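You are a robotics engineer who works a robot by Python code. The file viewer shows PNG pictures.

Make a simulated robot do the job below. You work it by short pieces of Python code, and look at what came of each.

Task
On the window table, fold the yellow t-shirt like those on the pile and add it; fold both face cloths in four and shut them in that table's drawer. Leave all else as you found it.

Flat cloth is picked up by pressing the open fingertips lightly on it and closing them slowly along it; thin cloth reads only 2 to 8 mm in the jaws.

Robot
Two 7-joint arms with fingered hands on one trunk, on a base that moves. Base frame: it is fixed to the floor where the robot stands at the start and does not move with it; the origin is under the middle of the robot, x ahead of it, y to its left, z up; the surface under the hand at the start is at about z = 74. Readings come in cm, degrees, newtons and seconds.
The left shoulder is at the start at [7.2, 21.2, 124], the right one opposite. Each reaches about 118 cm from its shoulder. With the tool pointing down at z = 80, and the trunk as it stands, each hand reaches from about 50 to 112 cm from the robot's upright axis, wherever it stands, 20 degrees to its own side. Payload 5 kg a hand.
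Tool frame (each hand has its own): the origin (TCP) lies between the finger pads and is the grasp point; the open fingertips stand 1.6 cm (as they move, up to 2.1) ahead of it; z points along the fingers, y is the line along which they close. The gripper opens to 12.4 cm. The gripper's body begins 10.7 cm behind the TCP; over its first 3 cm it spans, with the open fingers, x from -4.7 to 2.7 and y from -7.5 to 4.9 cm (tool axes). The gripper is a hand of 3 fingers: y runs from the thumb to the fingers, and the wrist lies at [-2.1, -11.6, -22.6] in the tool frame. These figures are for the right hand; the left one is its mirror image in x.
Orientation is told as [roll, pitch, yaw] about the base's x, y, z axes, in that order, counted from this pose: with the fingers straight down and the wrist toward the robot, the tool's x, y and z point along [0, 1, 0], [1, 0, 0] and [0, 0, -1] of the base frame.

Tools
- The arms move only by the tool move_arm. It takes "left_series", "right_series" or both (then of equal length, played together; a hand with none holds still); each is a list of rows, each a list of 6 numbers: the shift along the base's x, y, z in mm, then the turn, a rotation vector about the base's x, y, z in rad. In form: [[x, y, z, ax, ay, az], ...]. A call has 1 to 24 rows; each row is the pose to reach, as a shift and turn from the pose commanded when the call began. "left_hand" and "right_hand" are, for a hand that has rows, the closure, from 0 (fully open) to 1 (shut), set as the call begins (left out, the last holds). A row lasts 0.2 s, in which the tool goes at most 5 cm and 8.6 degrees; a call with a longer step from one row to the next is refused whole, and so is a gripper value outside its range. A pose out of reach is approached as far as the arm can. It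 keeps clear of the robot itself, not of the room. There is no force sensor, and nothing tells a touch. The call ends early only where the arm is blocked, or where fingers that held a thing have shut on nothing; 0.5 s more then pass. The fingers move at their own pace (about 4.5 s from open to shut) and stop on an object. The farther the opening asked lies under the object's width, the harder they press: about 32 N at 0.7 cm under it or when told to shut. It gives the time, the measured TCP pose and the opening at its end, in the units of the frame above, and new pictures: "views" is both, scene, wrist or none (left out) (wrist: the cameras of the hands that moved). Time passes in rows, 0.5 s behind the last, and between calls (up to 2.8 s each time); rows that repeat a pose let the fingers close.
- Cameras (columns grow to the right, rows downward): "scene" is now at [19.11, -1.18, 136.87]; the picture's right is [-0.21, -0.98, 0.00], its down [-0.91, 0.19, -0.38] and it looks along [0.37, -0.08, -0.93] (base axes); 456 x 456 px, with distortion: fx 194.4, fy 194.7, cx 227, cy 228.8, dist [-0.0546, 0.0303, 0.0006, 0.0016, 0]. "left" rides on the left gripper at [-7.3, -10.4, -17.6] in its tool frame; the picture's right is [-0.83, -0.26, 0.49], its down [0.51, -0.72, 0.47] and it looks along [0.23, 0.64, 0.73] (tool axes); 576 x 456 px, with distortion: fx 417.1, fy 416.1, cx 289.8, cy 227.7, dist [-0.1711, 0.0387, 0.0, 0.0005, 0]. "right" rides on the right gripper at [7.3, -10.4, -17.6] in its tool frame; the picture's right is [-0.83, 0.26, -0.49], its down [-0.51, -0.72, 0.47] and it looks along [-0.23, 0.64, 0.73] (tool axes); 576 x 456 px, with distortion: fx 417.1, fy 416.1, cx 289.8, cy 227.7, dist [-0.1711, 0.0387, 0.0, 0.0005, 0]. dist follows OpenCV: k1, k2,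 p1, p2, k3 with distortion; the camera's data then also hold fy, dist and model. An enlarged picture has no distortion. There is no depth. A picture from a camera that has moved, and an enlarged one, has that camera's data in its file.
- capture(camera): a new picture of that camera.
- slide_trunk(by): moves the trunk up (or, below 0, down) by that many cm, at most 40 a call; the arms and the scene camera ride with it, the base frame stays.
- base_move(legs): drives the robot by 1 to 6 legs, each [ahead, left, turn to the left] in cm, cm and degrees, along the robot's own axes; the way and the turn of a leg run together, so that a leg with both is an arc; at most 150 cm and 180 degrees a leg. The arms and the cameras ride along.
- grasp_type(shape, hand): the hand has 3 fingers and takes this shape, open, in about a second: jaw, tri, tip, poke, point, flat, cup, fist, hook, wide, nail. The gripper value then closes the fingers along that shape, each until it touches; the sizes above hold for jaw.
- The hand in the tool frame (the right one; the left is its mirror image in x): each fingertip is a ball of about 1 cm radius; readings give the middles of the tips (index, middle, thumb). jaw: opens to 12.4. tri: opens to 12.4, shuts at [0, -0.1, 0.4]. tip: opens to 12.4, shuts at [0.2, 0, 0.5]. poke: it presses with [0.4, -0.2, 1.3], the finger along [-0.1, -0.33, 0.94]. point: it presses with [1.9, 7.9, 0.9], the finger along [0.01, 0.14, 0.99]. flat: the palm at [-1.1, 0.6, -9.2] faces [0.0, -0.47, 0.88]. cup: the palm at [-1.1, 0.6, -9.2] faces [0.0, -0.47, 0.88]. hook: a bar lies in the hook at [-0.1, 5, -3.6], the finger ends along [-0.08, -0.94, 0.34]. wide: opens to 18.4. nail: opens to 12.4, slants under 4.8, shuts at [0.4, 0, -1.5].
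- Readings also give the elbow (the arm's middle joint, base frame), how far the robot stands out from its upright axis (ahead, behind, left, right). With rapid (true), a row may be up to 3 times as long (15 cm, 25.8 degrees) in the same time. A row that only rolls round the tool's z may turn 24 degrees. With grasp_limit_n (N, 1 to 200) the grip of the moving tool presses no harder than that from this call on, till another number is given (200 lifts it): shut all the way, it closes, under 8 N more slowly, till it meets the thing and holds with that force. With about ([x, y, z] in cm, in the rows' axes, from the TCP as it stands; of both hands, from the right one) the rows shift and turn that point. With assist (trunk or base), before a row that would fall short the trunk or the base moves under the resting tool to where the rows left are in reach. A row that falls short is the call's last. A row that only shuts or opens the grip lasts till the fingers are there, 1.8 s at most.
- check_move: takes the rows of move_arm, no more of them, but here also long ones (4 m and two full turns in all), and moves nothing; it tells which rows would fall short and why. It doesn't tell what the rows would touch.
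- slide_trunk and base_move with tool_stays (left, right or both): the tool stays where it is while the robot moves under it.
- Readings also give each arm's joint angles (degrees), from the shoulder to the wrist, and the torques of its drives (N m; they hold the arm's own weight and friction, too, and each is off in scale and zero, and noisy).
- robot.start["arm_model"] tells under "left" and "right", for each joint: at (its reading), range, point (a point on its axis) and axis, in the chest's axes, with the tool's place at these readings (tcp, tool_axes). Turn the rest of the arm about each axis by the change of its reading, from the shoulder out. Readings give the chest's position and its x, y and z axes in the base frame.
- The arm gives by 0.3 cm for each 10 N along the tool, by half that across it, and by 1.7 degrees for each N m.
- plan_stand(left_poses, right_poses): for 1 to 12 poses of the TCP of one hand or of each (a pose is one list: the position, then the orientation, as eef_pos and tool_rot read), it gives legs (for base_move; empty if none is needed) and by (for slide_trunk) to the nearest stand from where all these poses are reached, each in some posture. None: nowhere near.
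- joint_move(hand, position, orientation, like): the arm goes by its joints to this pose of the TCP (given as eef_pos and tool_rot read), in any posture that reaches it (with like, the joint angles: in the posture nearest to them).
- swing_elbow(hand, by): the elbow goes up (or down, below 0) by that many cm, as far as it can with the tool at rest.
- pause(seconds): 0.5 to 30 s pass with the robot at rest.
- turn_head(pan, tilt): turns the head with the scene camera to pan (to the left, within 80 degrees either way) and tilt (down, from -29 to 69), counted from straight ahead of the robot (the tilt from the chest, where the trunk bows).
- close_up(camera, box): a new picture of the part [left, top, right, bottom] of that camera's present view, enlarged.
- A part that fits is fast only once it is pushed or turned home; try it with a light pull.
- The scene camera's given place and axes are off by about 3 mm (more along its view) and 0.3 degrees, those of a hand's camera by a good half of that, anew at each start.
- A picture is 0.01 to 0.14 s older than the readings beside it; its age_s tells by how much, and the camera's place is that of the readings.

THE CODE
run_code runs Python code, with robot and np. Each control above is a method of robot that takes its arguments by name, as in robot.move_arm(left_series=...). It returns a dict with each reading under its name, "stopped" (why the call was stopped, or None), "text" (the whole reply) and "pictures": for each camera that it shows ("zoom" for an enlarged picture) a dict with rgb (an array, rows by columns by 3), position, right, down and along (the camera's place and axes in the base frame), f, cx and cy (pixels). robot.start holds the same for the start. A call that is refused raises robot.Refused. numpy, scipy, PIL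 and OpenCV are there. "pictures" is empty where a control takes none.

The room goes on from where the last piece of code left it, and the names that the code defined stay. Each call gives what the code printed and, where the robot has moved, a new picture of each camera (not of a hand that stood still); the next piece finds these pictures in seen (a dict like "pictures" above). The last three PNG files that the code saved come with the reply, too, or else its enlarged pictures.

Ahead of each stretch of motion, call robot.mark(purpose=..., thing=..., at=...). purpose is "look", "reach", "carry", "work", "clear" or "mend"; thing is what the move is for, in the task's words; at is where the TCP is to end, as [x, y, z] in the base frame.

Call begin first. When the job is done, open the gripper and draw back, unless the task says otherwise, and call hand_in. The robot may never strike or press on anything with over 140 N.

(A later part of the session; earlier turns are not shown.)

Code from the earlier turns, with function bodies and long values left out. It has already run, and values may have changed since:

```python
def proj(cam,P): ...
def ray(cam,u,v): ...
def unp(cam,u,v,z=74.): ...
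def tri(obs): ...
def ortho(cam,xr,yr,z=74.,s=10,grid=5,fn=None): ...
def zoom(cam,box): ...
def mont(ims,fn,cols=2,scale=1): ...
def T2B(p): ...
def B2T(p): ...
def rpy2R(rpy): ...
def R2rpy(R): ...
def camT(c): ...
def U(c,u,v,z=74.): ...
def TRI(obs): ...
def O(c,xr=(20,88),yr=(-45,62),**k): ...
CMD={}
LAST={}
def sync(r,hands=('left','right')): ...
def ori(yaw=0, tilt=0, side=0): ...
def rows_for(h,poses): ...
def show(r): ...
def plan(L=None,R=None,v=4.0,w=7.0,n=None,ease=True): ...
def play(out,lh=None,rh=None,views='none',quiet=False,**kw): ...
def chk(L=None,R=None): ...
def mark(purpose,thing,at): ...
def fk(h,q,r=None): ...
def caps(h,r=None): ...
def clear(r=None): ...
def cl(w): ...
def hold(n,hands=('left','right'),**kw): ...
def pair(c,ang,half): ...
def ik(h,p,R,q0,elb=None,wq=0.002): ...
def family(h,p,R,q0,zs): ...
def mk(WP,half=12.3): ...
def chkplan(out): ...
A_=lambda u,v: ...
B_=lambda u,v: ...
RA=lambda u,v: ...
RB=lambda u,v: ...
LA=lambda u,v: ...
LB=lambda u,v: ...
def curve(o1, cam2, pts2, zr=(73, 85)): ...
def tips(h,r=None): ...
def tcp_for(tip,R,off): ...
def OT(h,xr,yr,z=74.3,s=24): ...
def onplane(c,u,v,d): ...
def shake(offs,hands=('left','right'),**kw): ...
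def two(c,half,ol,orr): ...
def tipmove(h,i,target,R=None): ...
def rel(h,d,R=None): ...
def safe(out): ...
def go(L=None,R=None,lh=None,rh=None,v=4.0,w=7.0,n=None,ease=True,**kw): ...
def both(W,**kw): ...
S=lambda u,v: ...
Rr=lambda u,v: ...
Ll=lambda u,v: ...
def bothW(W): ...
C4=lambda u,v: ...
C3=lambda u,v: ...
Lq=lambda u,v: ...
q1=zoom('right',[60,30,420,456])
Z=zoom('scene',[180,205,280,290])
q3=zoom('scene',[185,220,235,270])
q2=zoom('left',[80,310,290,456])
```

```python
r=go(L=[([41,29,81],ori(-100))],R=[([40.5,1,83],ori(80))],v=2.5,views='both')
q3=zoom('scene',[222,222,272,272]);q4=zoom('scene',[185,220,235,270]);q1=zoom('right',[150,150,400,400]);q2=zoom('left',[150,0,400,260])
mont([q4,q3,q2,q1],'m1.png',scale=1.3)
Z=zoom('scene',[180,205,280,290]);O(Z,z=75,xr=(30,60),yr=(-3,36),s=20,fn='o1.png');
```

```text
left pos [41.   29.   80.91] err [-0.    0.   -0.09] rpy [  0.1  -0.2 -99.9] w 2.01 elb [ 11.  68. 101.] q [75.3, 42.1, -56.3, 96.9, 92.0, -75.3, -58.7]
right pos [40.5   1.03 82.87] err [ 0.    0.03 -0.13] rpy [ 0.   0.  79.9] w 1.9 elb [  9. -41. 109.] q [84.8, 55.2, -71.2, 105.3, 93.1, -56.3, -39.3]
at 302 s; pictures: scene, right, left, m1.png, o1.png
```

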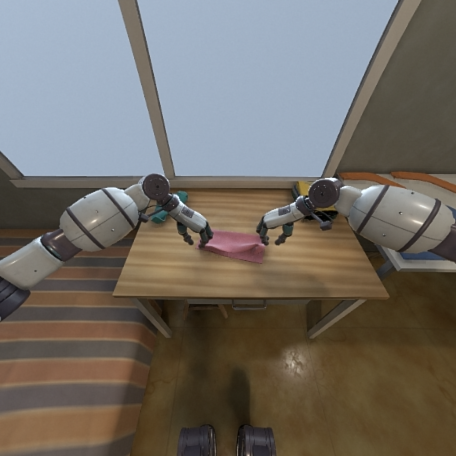

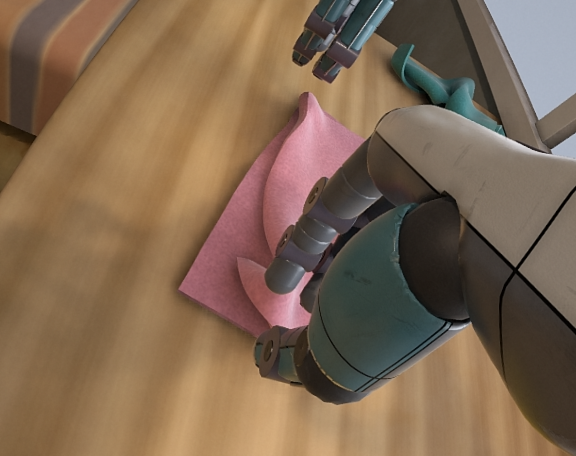

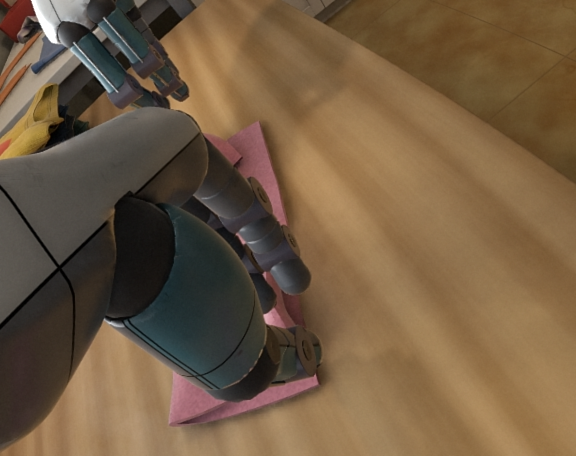

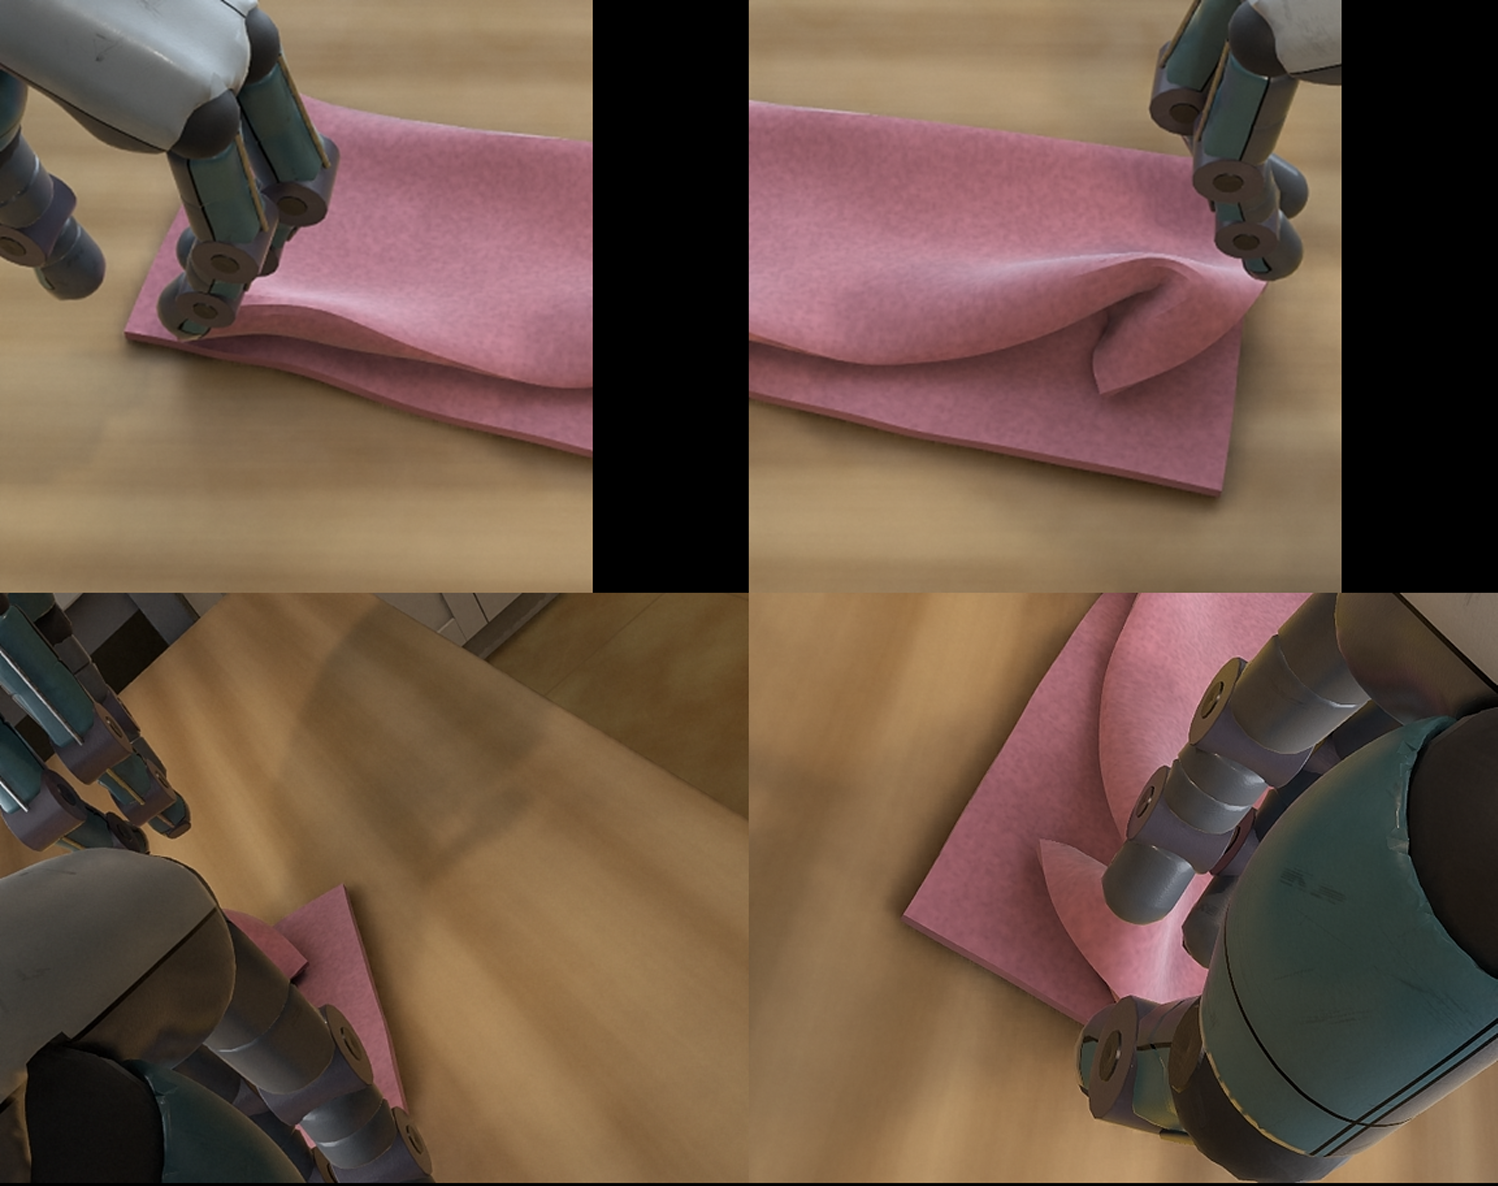

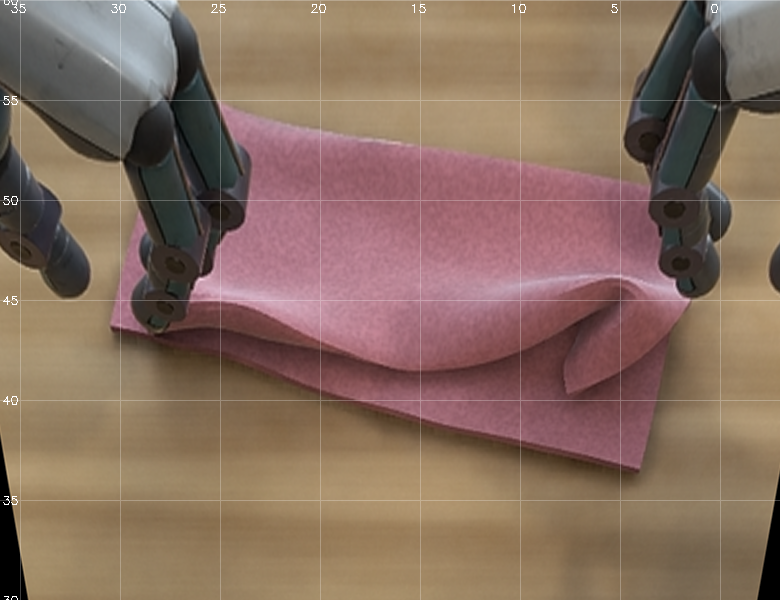

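```python
S=lambda u,v:(q3,(u-749)/1.3,v/1.3);Rr=lambda u,v:(q1,(u-749)/1.3,(v-593)/1.3);Ll=lambda u,v:(q2,u/1.3,(v-593)/1.3)
print('apex',TRI([S(1103,392),Rr(1040,840),Ll(305,962)]))
print('bottom corner',TRI([S(1220,492),Rr(903,917),Ll(343,886)]))
side=[Rr(*p)[1:] for p in [(1040,840),(1043,880),(1065,935),(1100,985),(1120,1005)]]
for p in [(1140,380),(1180,360),(1215,335),(1245,308)]: print('side edge',curve(S(*p),q1,side))
sl=[Ll(*p)[1:] for p in [(305,962),(285,938),(255,918),(228,908)]]
for p in [(1140,380),(1180,360),(1215,335),(1245,308)]: print('side edge L',curve(S(*p),q2,sl))
ne=[Rr(*p)[1:] for p in [(1040,840),(1070,847),(1105,865)]]
for p in [(1093,360),(1098,335)]: print('near edge',curve(S(*p),q1,ne))
```

```text
apex (array([39.64,  7.81, 75.39]), array([0.4 , 0.32, 0.2 ]))
bottom corner (array([36.26,  4.14, 74.65]), array([0.37, 0.3 , 0.19]))
side edge (array([42.21,  5.92, 73.  ]), np.float64(3.5))
side edge (array([42.19,  4.68, 74.25]), np.float64(0.2))
side edge (array([42.42,  3.6 , 75.4 ]), np.float64(0.3))
side edge (array([42.54,  2.76, 76.8 ]), np.float64(5.3))
side edge L (array([39.83,  6.5 , 76.45]), np.float64(0.4))
side edge L (array([40.29,  5.2 , 76.95]), np.float64(0.2))
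side edge L (array([40.95,  4.03, 77.45]), np.float64(0.1))
side edge L (array([41.94,  2.94, 77.6 ]), np.float64(17.9))
near edge (array([41.33,  7.85, 75.45]), np.float64(0.2))
near edge (array([41.89,  7.7 , 76.1 ]), np.float64(11.4))
at 302 s; pictures: none, as the robot has not moved
```

```python
mark('mend','pink face cloth',[40.8,6.5,76.3])
r=robot.grasp_type(shape='tip',hand='right'); LAST.update(r); print(r['right_fingertips'])
r=go(L=[([46,28.5,82],ori(-60)),([49,25.5,80],ori(-20))],R=[([40.8,4,82],ori(60)),([40.8,6.4,79.5],ori(43))],lh=cl(7),rh=cl(2.3),w=4,n=18,views='both');print(r['right_fingertips'],tips('right'),tips('left'))
q3=zoom('scene',[222,222,272,272]);q1=zoom('right',[150,200,400,450])
mont([q3,q1],'m1.png',scale=1.3)
```

```text
[[0.11, 7.08, 0.36], [-1.26, -0.38, -5.46], [0.02, -7.17, 0.23]]
left pos [49.08 25.5  79.9 ] err [ 0.08  0.   -0.1 ] rpy [ -0.1   0.1 -19.9] w 6.77 elb [10. 64. 95.] q [68.4, 36.0, -52.7, 105.8, 34.3, -71.0, 33.8]
right pos [40.83  6.41 79.45] err [ 0.03  0.01 -0.05] rpy [-0.2 -0.2 42.9] w 2.06 elb [  9. -39. 105.] q [79.1, 51.9, -71.7, 114.4, 51.5, -52.7, 21.2]
[[0.19, 2.08, 0.58], [-1.25, -0.35, -5.51], [0.01, -2.28, 0.37]] [[42.22  7.96 78.88]
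 [41.39  5.25 84.96]
 [39.15  4.86 79.07]] [[52.91 23.16 79.35]
 [53.79 25.51 79.46]
 [44.86 27.02 79.54]]
at 307 s; pictures: scene, right, left, m1.png
```

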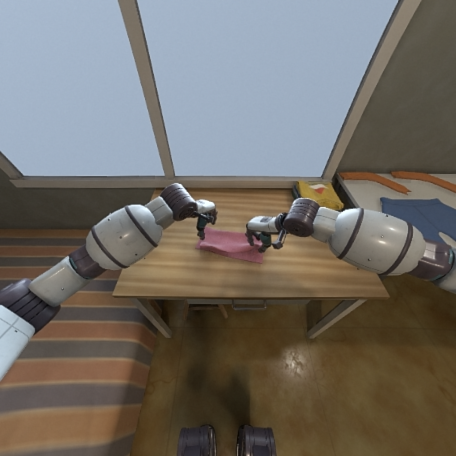

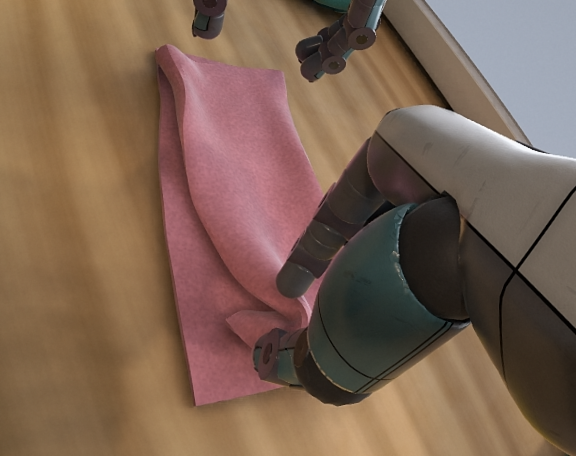

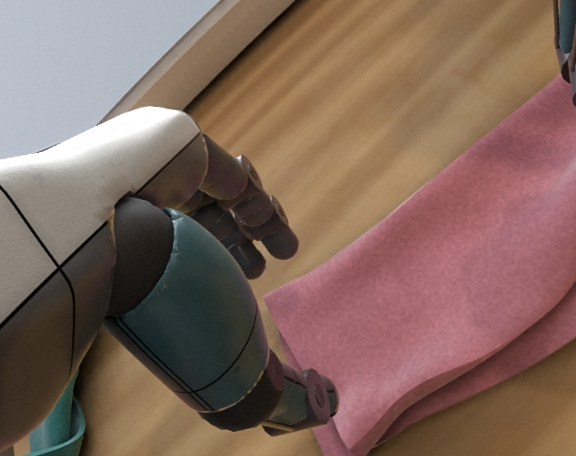

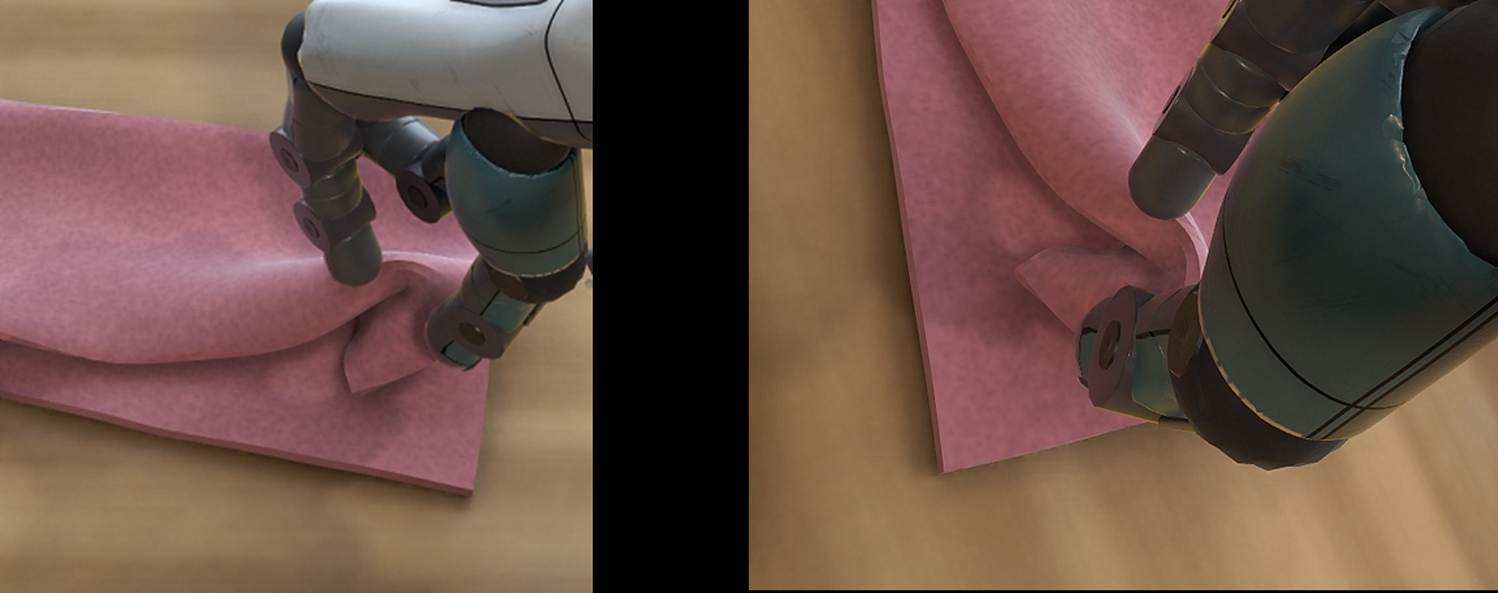

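```python
print(TRI([(q1,(1015-749)/1.3,268/1.3),(q3,353/1.3,392/1.3)]))
r=go(L=[([49.3,25.6,75.95],None)],R=[([40.7,6.3,76.25],None)],v=1.3,views='wrist')
q1=zoom('right',[150,200,400,450])
r=hold(6,hands=('right',),rh=1,views='both');print(r['right_fingertips'])
q2=zoom('right',[150,200,400,450])
mont([q1,q2],'m1.png',scale=1.3)
```

```text
(array([38.65,  7.81, 77.07]), array([0.22, 0.22]))
left pos [49.28 25.58 76.05] err [-0.02 -0.02  0.1 ] rpy [ -0.    0.2 -20. ] w 6.78 elb [ 9. 64. 94.] q [66.8, 35.6, -54.2, 102.8, 32.6, -67.2, 33.5]
right pos [40.78  6.41 76.47] err [0.08 0.11 0.22] rpy [-0.2 -0.5 42.9] w 2.09 elb [  8. -39. 104.] q [76.8, 51.1, -72.2, 112.4, 49.3, -50.2, 20.7]
left pos [49.31 25.59 76.05] err [ 0.01 -0.01  0.1 ] rpy [  0.    0.3 -20. ] w 6.92 elb [ 9. 64. 94.] q [66.8, 35.6, -54.2, 102.8, 32.7, -67.2, 33.5]
right pos [40.83  6.4  76.43] err [0.13 0.1  0.18] rpy [-0.2 -0.5 42.9] w 0.16 elb [  8. -39. 104.] q [76.7, 51.1, -72.2, 112.4, 49.3, -50.1, 20.8]
[[0.48, 1.18, 0.4], [-1.29, -0.26, -7.07], [-0.04, 0.0, 0.16]]
at 311 s; pictures: scene, right, left, m1.png
```

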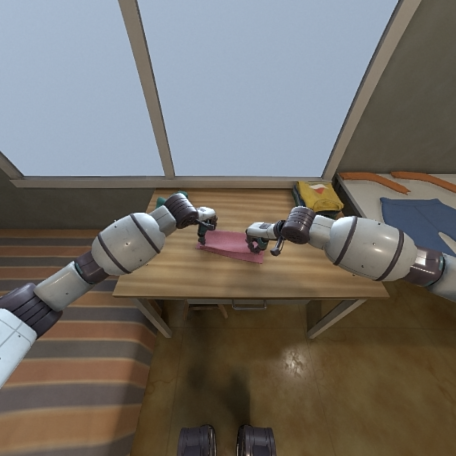

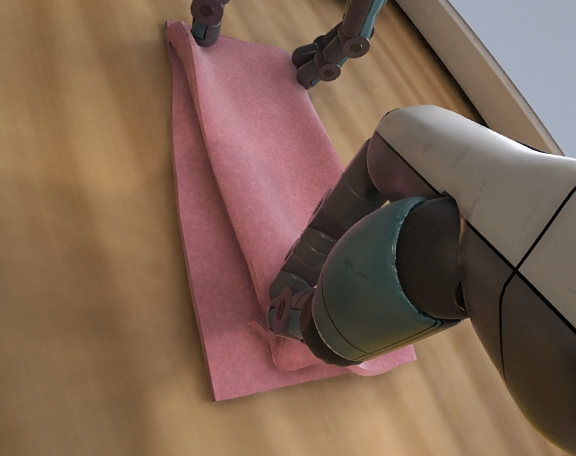

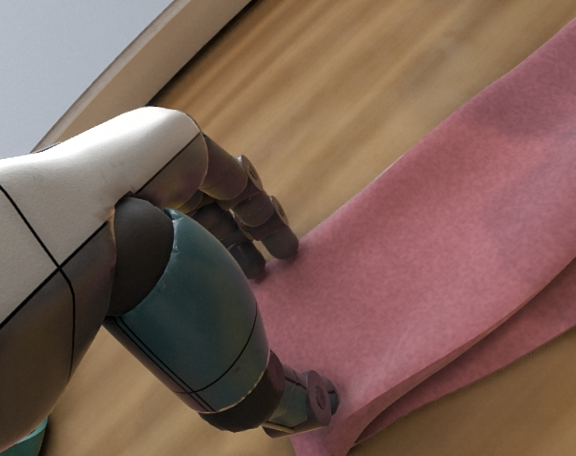

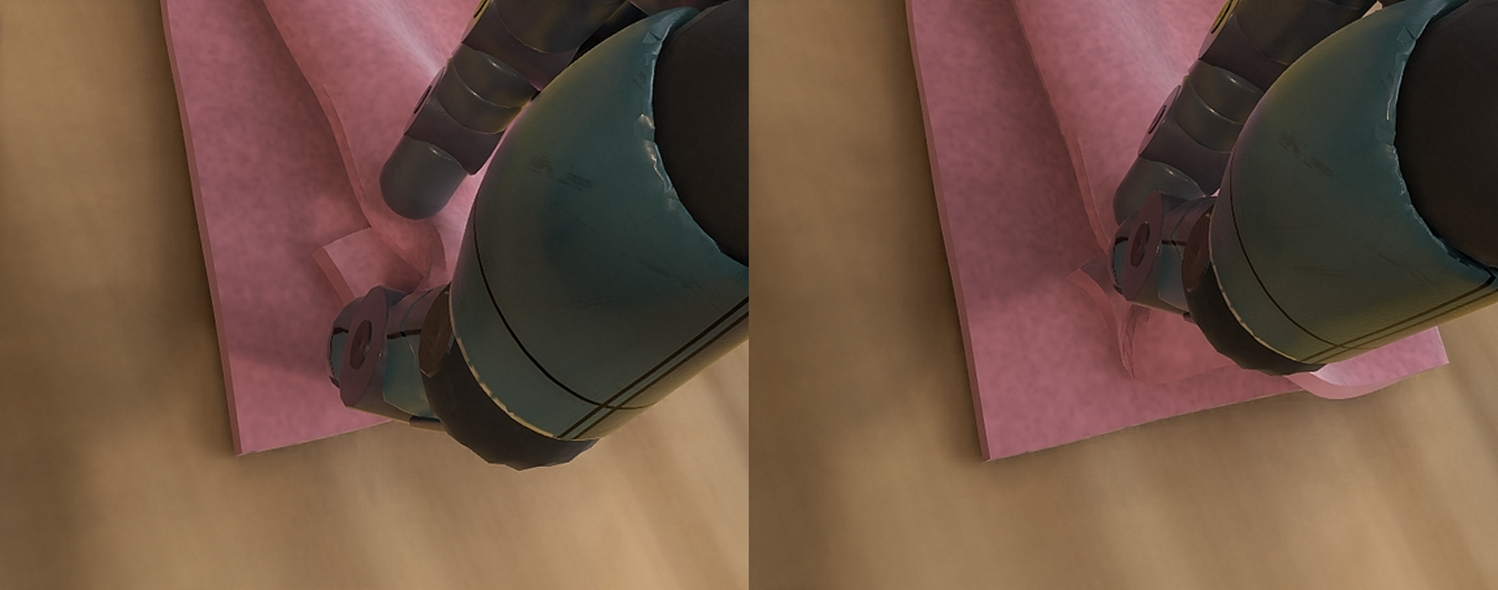

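```python
import inspect
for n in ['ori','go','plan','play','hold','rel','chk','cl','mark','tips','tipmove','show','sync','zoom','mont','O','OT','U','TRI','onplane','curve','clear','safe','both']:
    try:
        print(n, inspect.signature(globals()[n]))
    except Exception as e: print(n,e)
print(CMD)
print(tips('right')); print(tips('left'))
a=zoom('scene',[180,205,280,290])
print(type(a), a.keys() if isinstance(a,dict) else '')
```

```text
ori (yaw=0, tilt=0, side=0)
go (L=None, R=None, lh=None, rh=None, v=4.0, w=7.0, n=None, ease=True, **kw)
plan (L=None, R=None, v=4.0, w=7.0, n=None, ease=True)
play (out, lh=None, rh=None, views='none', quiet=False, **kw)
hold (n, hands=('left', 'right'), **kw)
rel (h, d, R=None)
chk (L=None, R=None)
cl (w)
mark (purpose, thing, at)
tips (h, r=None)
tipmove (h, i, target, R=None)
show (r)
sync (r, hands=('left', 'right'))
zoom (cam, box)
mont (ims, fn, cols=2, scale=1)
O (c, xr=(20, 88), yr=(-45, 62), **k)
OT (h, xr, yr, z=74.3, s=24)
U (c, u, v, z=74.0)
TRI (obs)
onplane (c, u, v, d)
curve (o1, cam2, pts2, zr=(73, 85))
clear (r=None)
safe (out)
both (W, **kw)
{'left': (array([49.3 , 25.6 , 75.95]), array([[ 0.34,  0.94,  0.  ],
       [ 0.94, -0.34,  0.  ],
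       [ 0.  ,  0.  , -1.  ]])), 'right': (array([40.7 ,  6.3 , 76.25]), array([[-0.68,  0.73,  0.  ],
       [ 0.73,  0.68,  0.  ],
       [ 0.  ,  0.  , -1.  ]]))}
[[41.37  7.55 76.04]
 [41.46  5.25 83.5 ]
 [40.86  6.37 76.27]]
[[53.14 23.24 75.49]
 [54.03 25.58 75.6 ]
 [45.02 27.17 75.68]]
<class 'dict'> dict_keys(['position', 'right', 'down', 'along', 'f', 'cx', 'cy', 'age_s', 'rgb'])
at 311 s; pictures: 416_zoom.png
```

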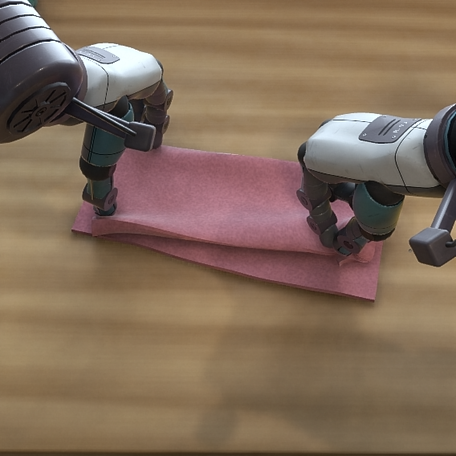

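```python
c=robot.capture(camera='right')['pictures']['right']
from PIL import Image
Image.fromarray(c['rgb']).save('r.png')
z=zoom('right',[230,150,430,330])
z2=zoom('scene',[240,240,275,275])
mont([c['rgb'],z['rgb'],z2['rgb']],'m.png',cols=3)
```

```text
at 311 s; pictures: r.png, m.png
```

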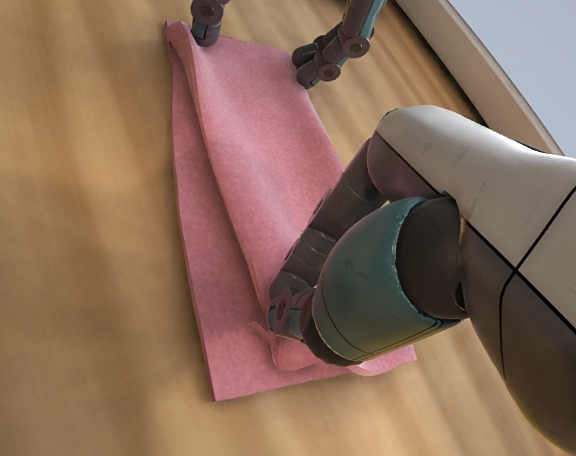

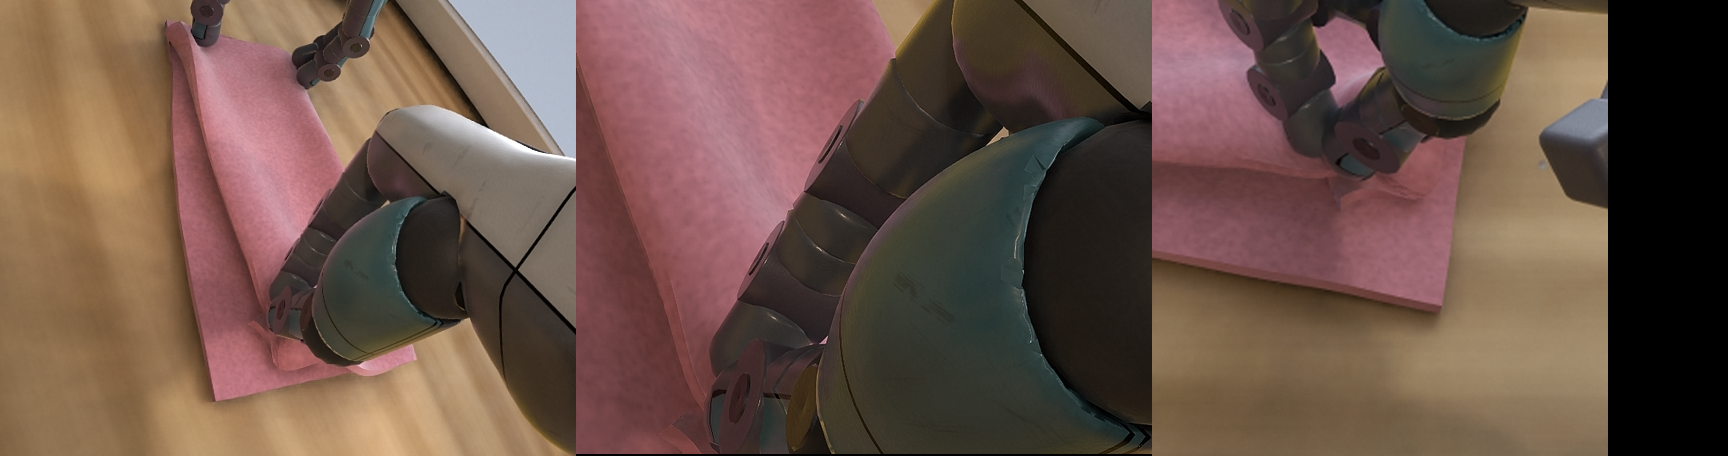

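```python
mark('mend','pink face cloth',(40.4,6.1,78.3))
r=go(R=[((40.4,6.1,78.3),None)],v=1.0)
c=robot.capture(camera='right')['pictures']['right']
z2=zoom('scene',[215,225,280,290])
mont([c['rgb'],z2['rgb']],'m.png',cols=2)
```

```text
left pos [49.34 25.57 76.05] err [ 0.04 -0.03  0.1 ] rpy [  0.    0.3 -20. ] w 6.98 elb [ 9. 64. 94.] q [66.9, 35.6, -54.2, 102.8, 32.7, -67.3, 33.5]
right pos [40.47  6.1  78.23] err [ 0.07 -0.   -0.07] rpy [-0.2 -0.2 42.9] w 0.16 elb [  8. -40. 105.] q [78.6, 52.2, -72.6, 114.1, 50.6, -51.4, 21.4]
at 313 s; pictures: scene, right, m.png
```

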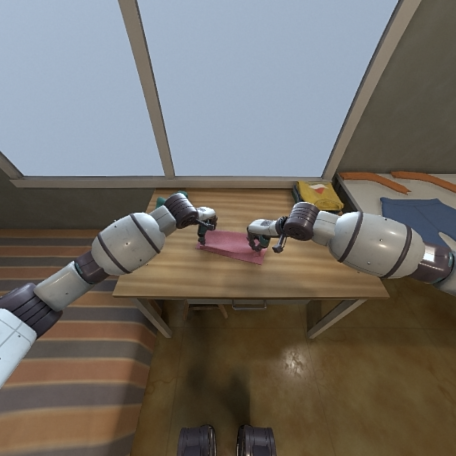

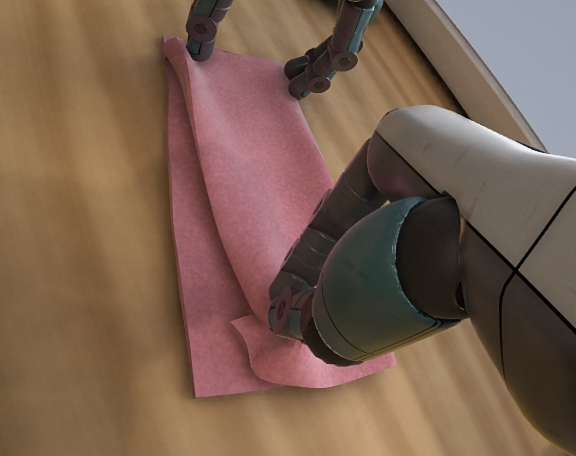

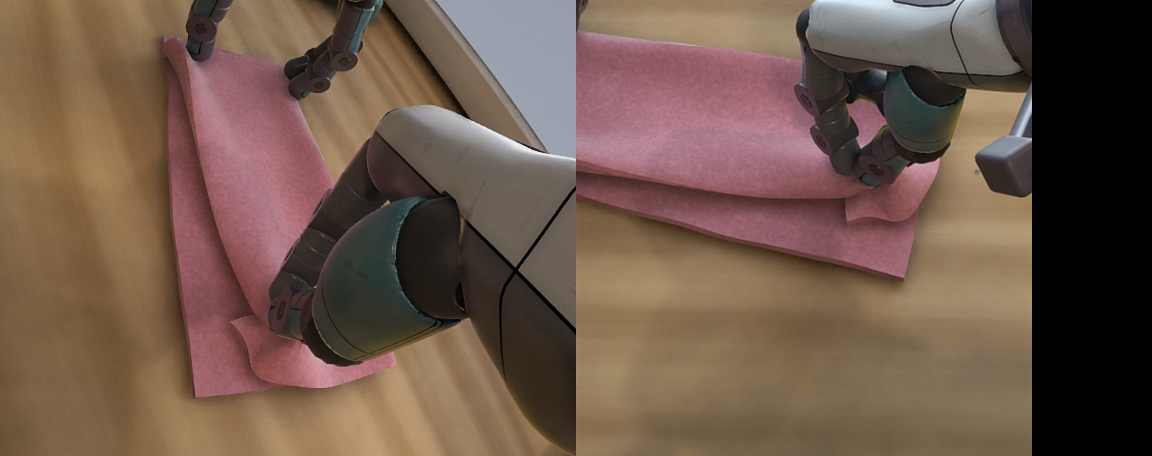

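```python
print(TRI([(c,231,321),(z2,270,199)]))
print(TRI([(c,196,397),(z2,328,280)]))
print(TRI([(c,248,347),(z2,271,222)]))
print(U(c,394,368,74.6))
z3=zoom('right',[190,250,400,420]); z4=zoom('scene',[240,240,275,275])
z5=zoom('scene',[190,225,230,265])
cl_=robot.capture(camera='left')['pictures']['left']
mont([z3['rgb'],z4['rgb'],z5['rgb'],cl_['rgb']],'m.png',cols=2)
```

```text
(array([37.59,  7.17, 78.81]), array([0.78, 0.78]))
(array([34.71,  4.4 , 76.66]), array([0.07, 0.07]))
(array([41.76,  6.11, 71.01]), array([0.43, 0.43]))
[48.92  0.31 74.6 ]
at 313 s; pictures: m.png
```

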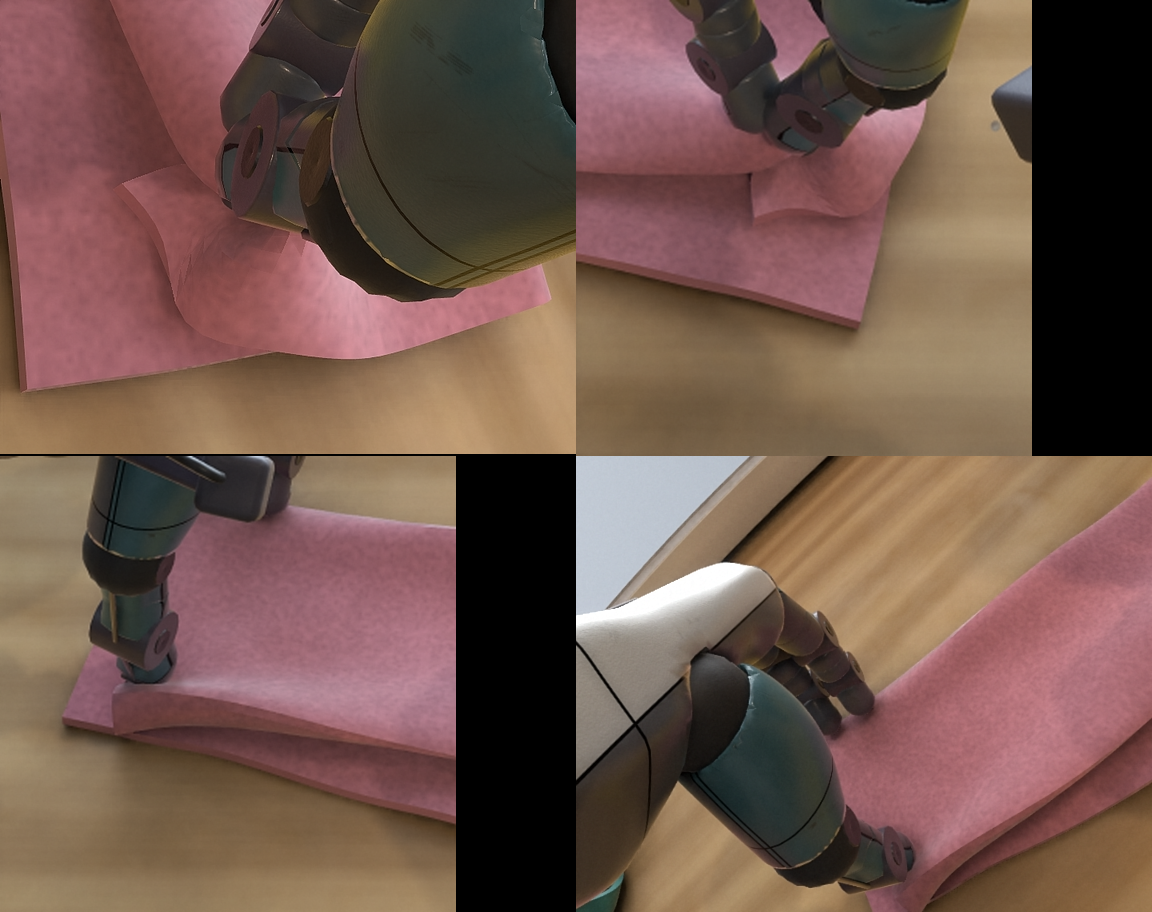

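```python
mark('mend','pink face cloth',(40.2,5.8,80.5))
r=go(R=[((40.2,5.8,80.5),None)],v=1.2)
c=robot.capture(camera='right')['pictures']['right']
z2=zoom('scene',[195,215,280,300])
cl_=robot.capture(camera='left')['pictures']['left']
mont([c['rgb'],z2['rgb'],cl_['rgb']],'m.png',cols=3)
```

```text
left pos [49.33 25.58 76.04] err [ 0.03 -0.02  0.09] rpy [  0.    0.3 -20. ] w 6.89 elb [ 9. 64. 94.] q [66.9, 35.6, -54.2, 102.8, 32.7, -67.3, 33.5]
right pos [40.25  5.8  80.45] err [ 0.05 -0.   -0.05] rpy [-0.2 -0.2 43. ] w 0.66 elb [  8. -40. 106.] q [79.7, 53.1, -71.6, 115.8, 52.3, -53.0, 21.3]
at 314 s; pictures: scene, right, m.png
```

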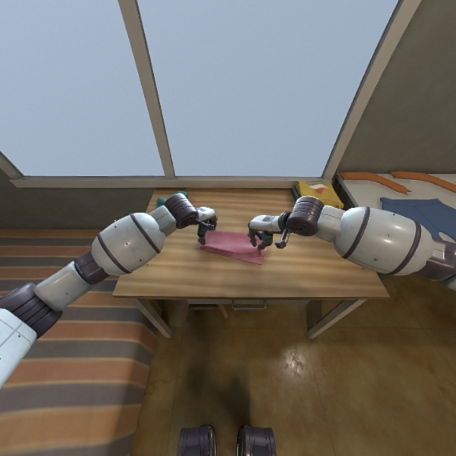

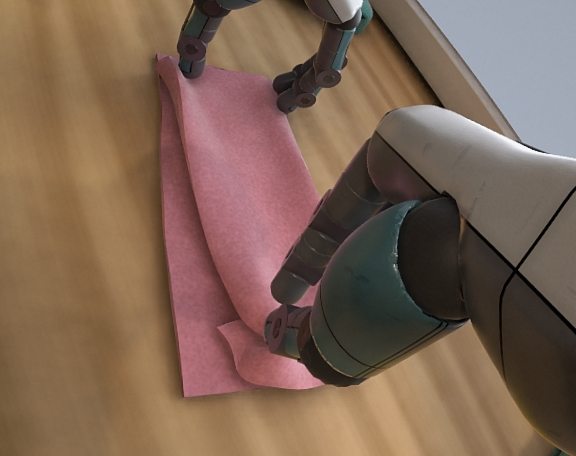

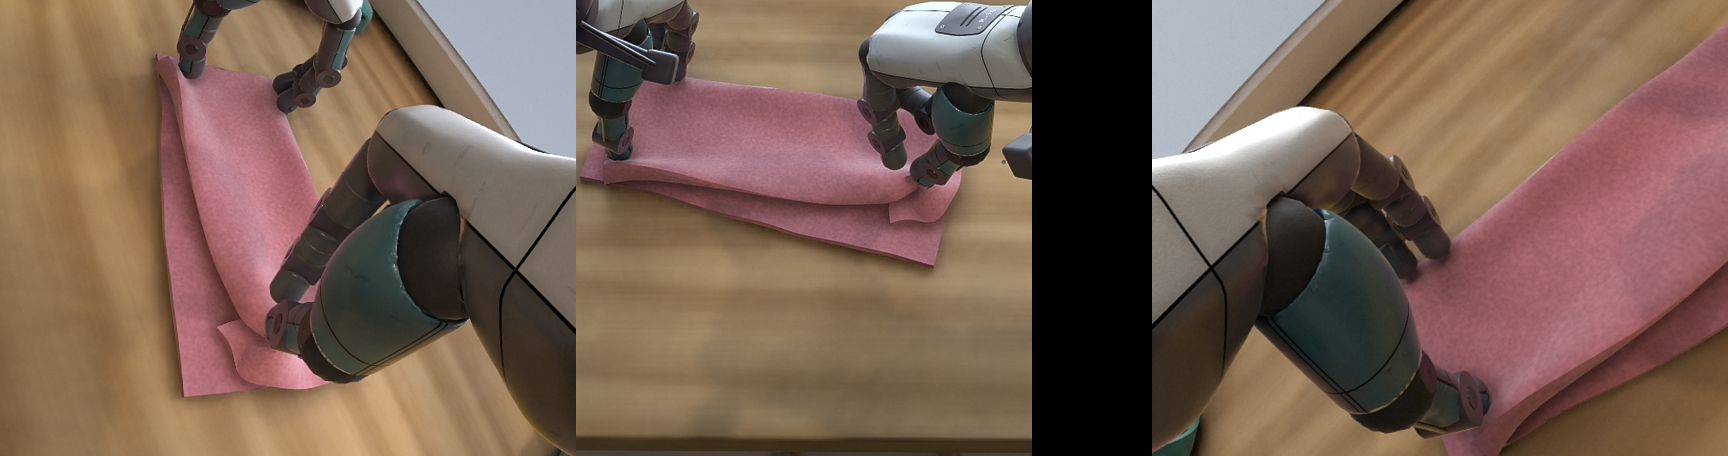

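```python
z3=zoom('right',[170,270,350,412]); z4=zoom('scene',[238,240,272,274])
z6=zoom('left',[440,0,576,140])
Image.fromarray(z3['rgb']).resize((1152,912),Image.LANCZOS).save('a.png')
Image.fromarray(z4['rgb']).resize((912,912),Image.LANCZOS).save('b.png')
print(tips('right'))
for cc in (c,z2): print(cc['position'])
```

```text
[[40.91  7.01 79.99]
 [41.04  4.72 87.87]
 [39.93  5.53 80.28]]
[27.25 -5.43 98.08]
[  2.33  17.42 139.27]
at 314 s; pictures: a.png, b.png
```

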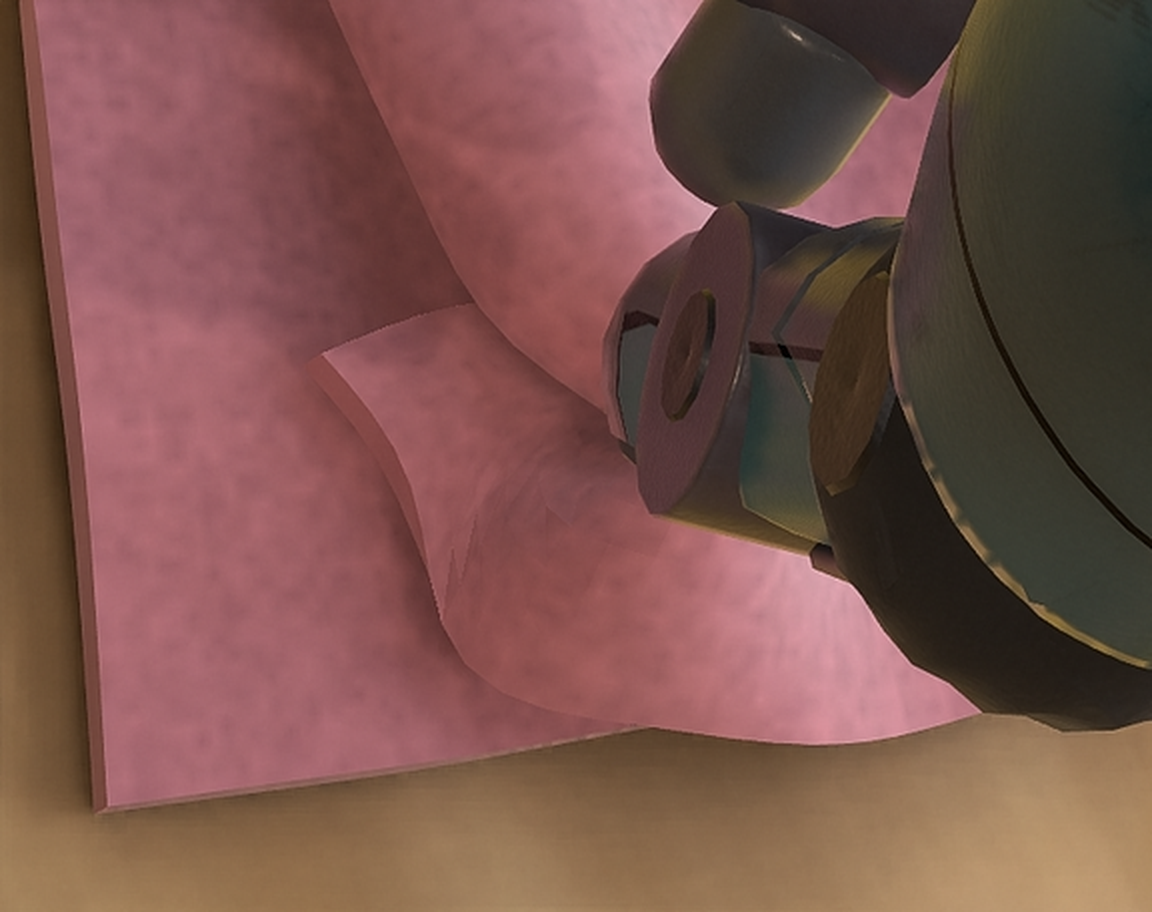

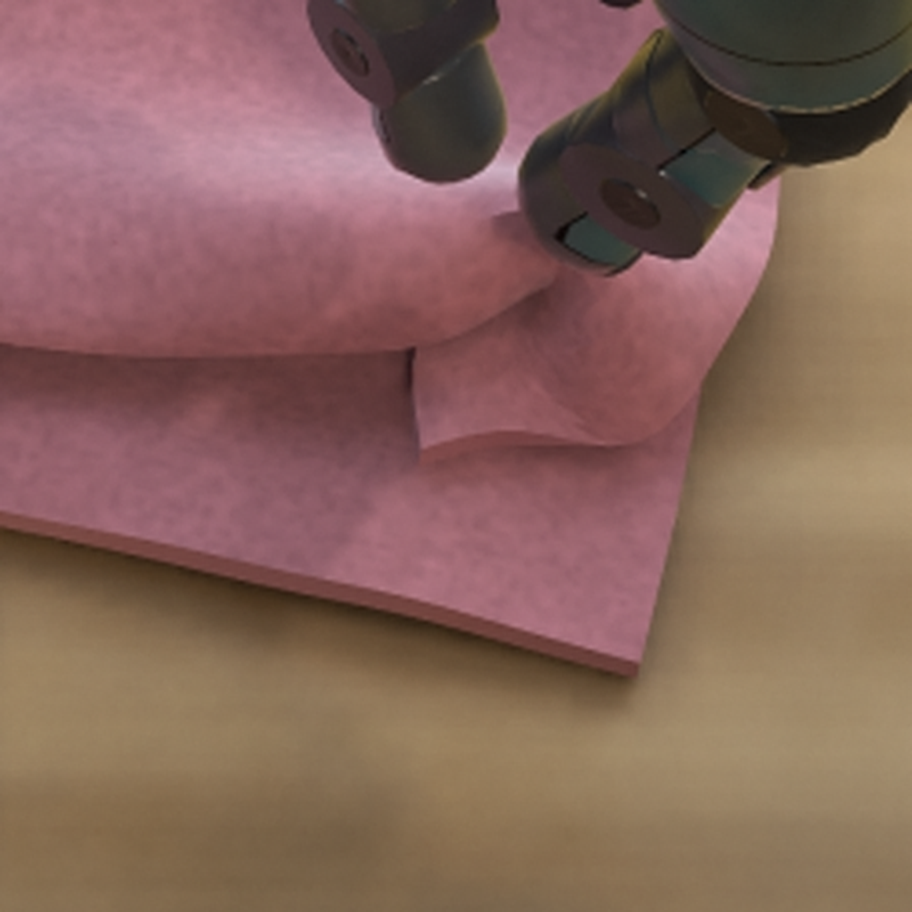

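```python
zs=zoom('scene',[190,215,275,300])
o1=O(zs,xr=(32,62),yr=(-4,36),z=74.7,s=20,fn='a.png')
o2=O(c,xr=(32,62),yr=(-4,36),z=74.7,s=20,fn='b.png')
o3=O(cl_,xr=(32,62),yr=(-4,36),z=74.7,s=20,fn='c.png')
```

```text
at 314 s; pictures: a.png, b.png, c.png
```

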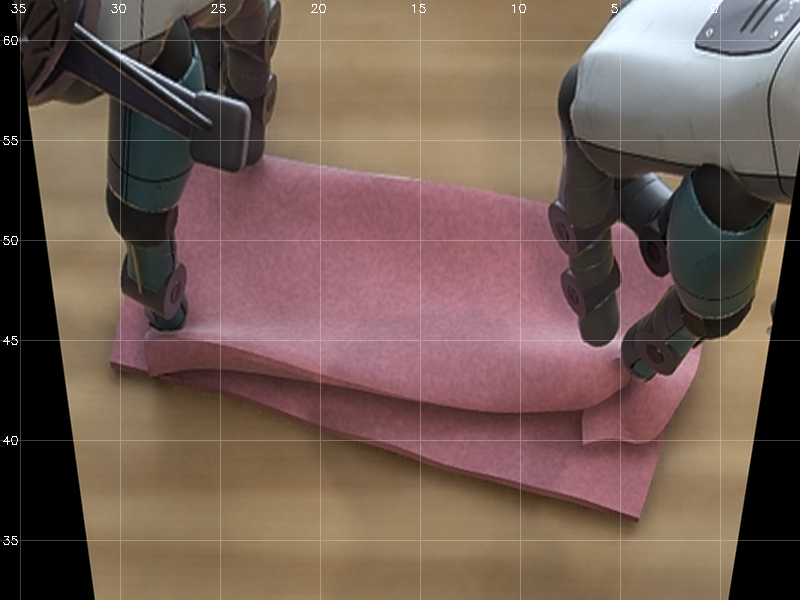

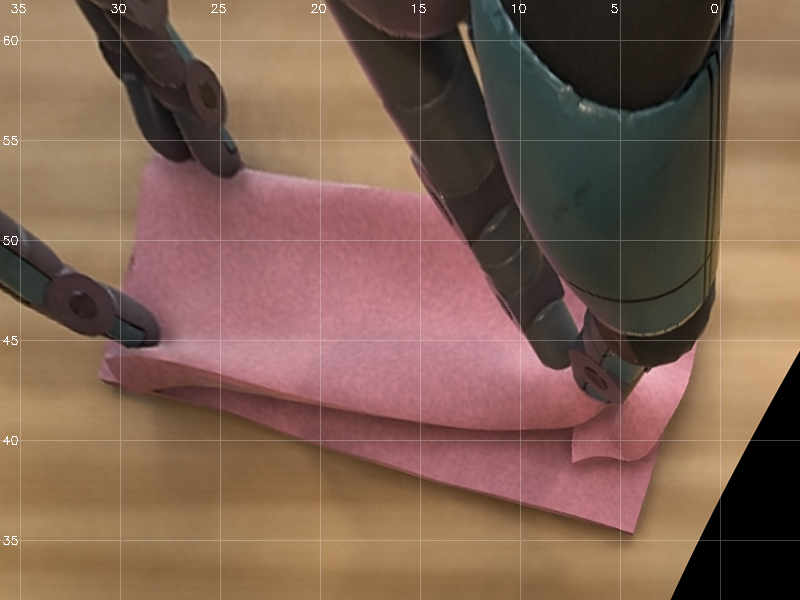

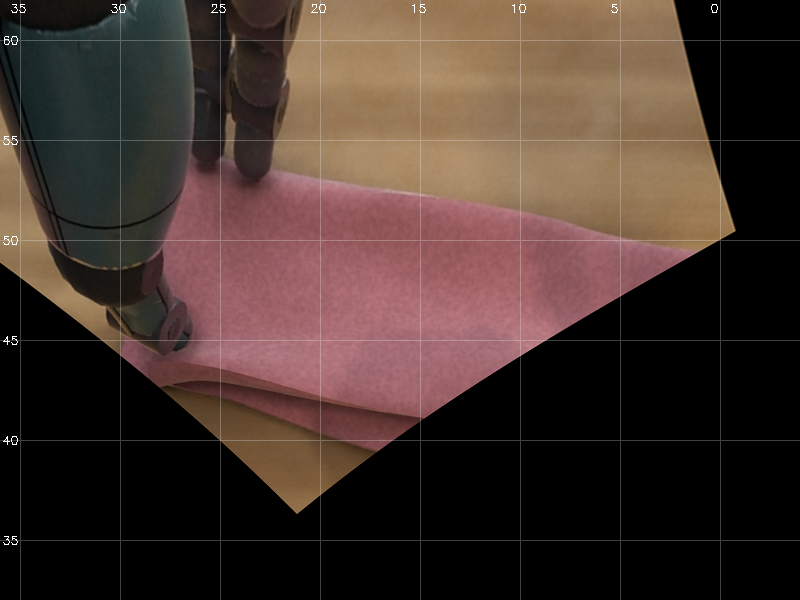

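```python
print(chk([((52.9,24.5,75.8),ori(-101))],[((48.8,3.6,76.0),ori(79))]))
o=plan(L=[((49.6,25.5,78.5),ori(-25)),((52.9,24.5,78.6),ori(-101))],R=[((42,5.3,80.5),ori(48)),((48.8,3.6,78.8),ori(79))])
print(chkplan(o))
```

```text
every row is in reach
left fingertips at the last pose, as now bent (base frame): [[55.1, 2.0, 75.2], [57.3, 0.8, 75.2], [60.5, 9.3, 75.4]]
right fingertips at the last pose, as now bent (base frame): [[47.8, -11.4, 75.4], [48.1, -14.1, 82.0], [46.9, -13.8, 75.8]]
{'stopped': None, 'text': 'every row is in reach\nleft fingertips at the last pose, as now bent (base frame): [[55.1, 2.0, 75.2], [57.3, 0.8, 75.2], [60.5, 9.3, 75.4]]\nright fingertips at the last pose, as now bent (base frame): [[47.8, -11.4, 75.4], [48.1, -14.1, 82.0], [46.9, -13.8, 75.8]]', 'every row is in reach': '', 'left fingertips at the last pose, as now bent (base frame)': [[55.1, 2.0, 75.2], [57.3, 0.8, 75.2], [60.5, 9.3, 75.4]], 'right fingertips at the last pose, as now bent (base frame)': [[47.8, -11.4, 75.4], [48.1, -14.1, 82.0], [46.9, -13.8, 75.8]], 'pictures': {}}
14 every row is in reach
None
at 314 s; pictures: scene
```

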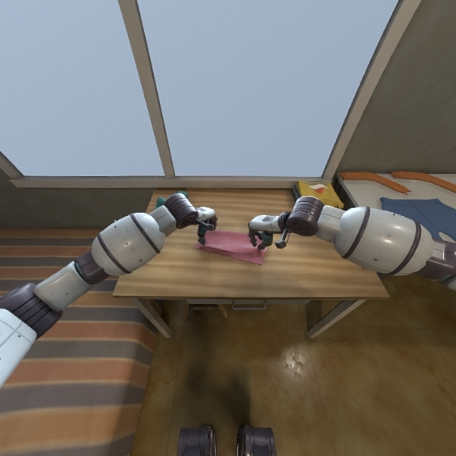

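```python
mark('mend','pink face cloth',(48.8,3.6,78.8))
r=robot.grasp_type(shape='jaw',hand='right')
r=go(L=[((49.6,25.5,78.5),ori(-25)),((52.9,24.5,78.6),ori(-101))],R=[((42,5.3,80.5),ori(48)),((48.8,3.6,78.8),ori(79))],lh=cl(2.3),rh=cl(2.3))
print(clear())
zs=zoom('scene',[190,215,275,300])
O(zs,xr=(32,62),yr=(-4,36),z=74.7,s=20,fn='a.png')
a=OT('left',(40,60),(14,36),z=75.0,s=24); b=OT('right',(36,56),(-6,16),z=75.0,s=24)
print(type(a))
mont([a,b],'m.png')
```

```text
left pos [52.96 24.52 78.53] err [ 0.06  0.02 -0.07] rpy [   0.1   -0.1 -100.9] w 2.2 elb [ 19.  58. 101.] q [82.9, 27.8, -58.5, 71.9, 91.8, -78.0, -69.3]
right pos [48.89  3.66 78.8 ] err [0.09 0.06 0.  ] rpy [ 0.2  0.  79. ] w 2.22 elb [ 14. -35. 107.] q [86.5, 45.0, -72.6, 89.4, 94.6, -56.5, -45.4]
[(14.2, 'fing', 'fing'), (14.3, 'hand', 'hand')]
<class 'numpy.ndarray'>
at 318 s; pictures: scene, right, left, a.png, m.png
```

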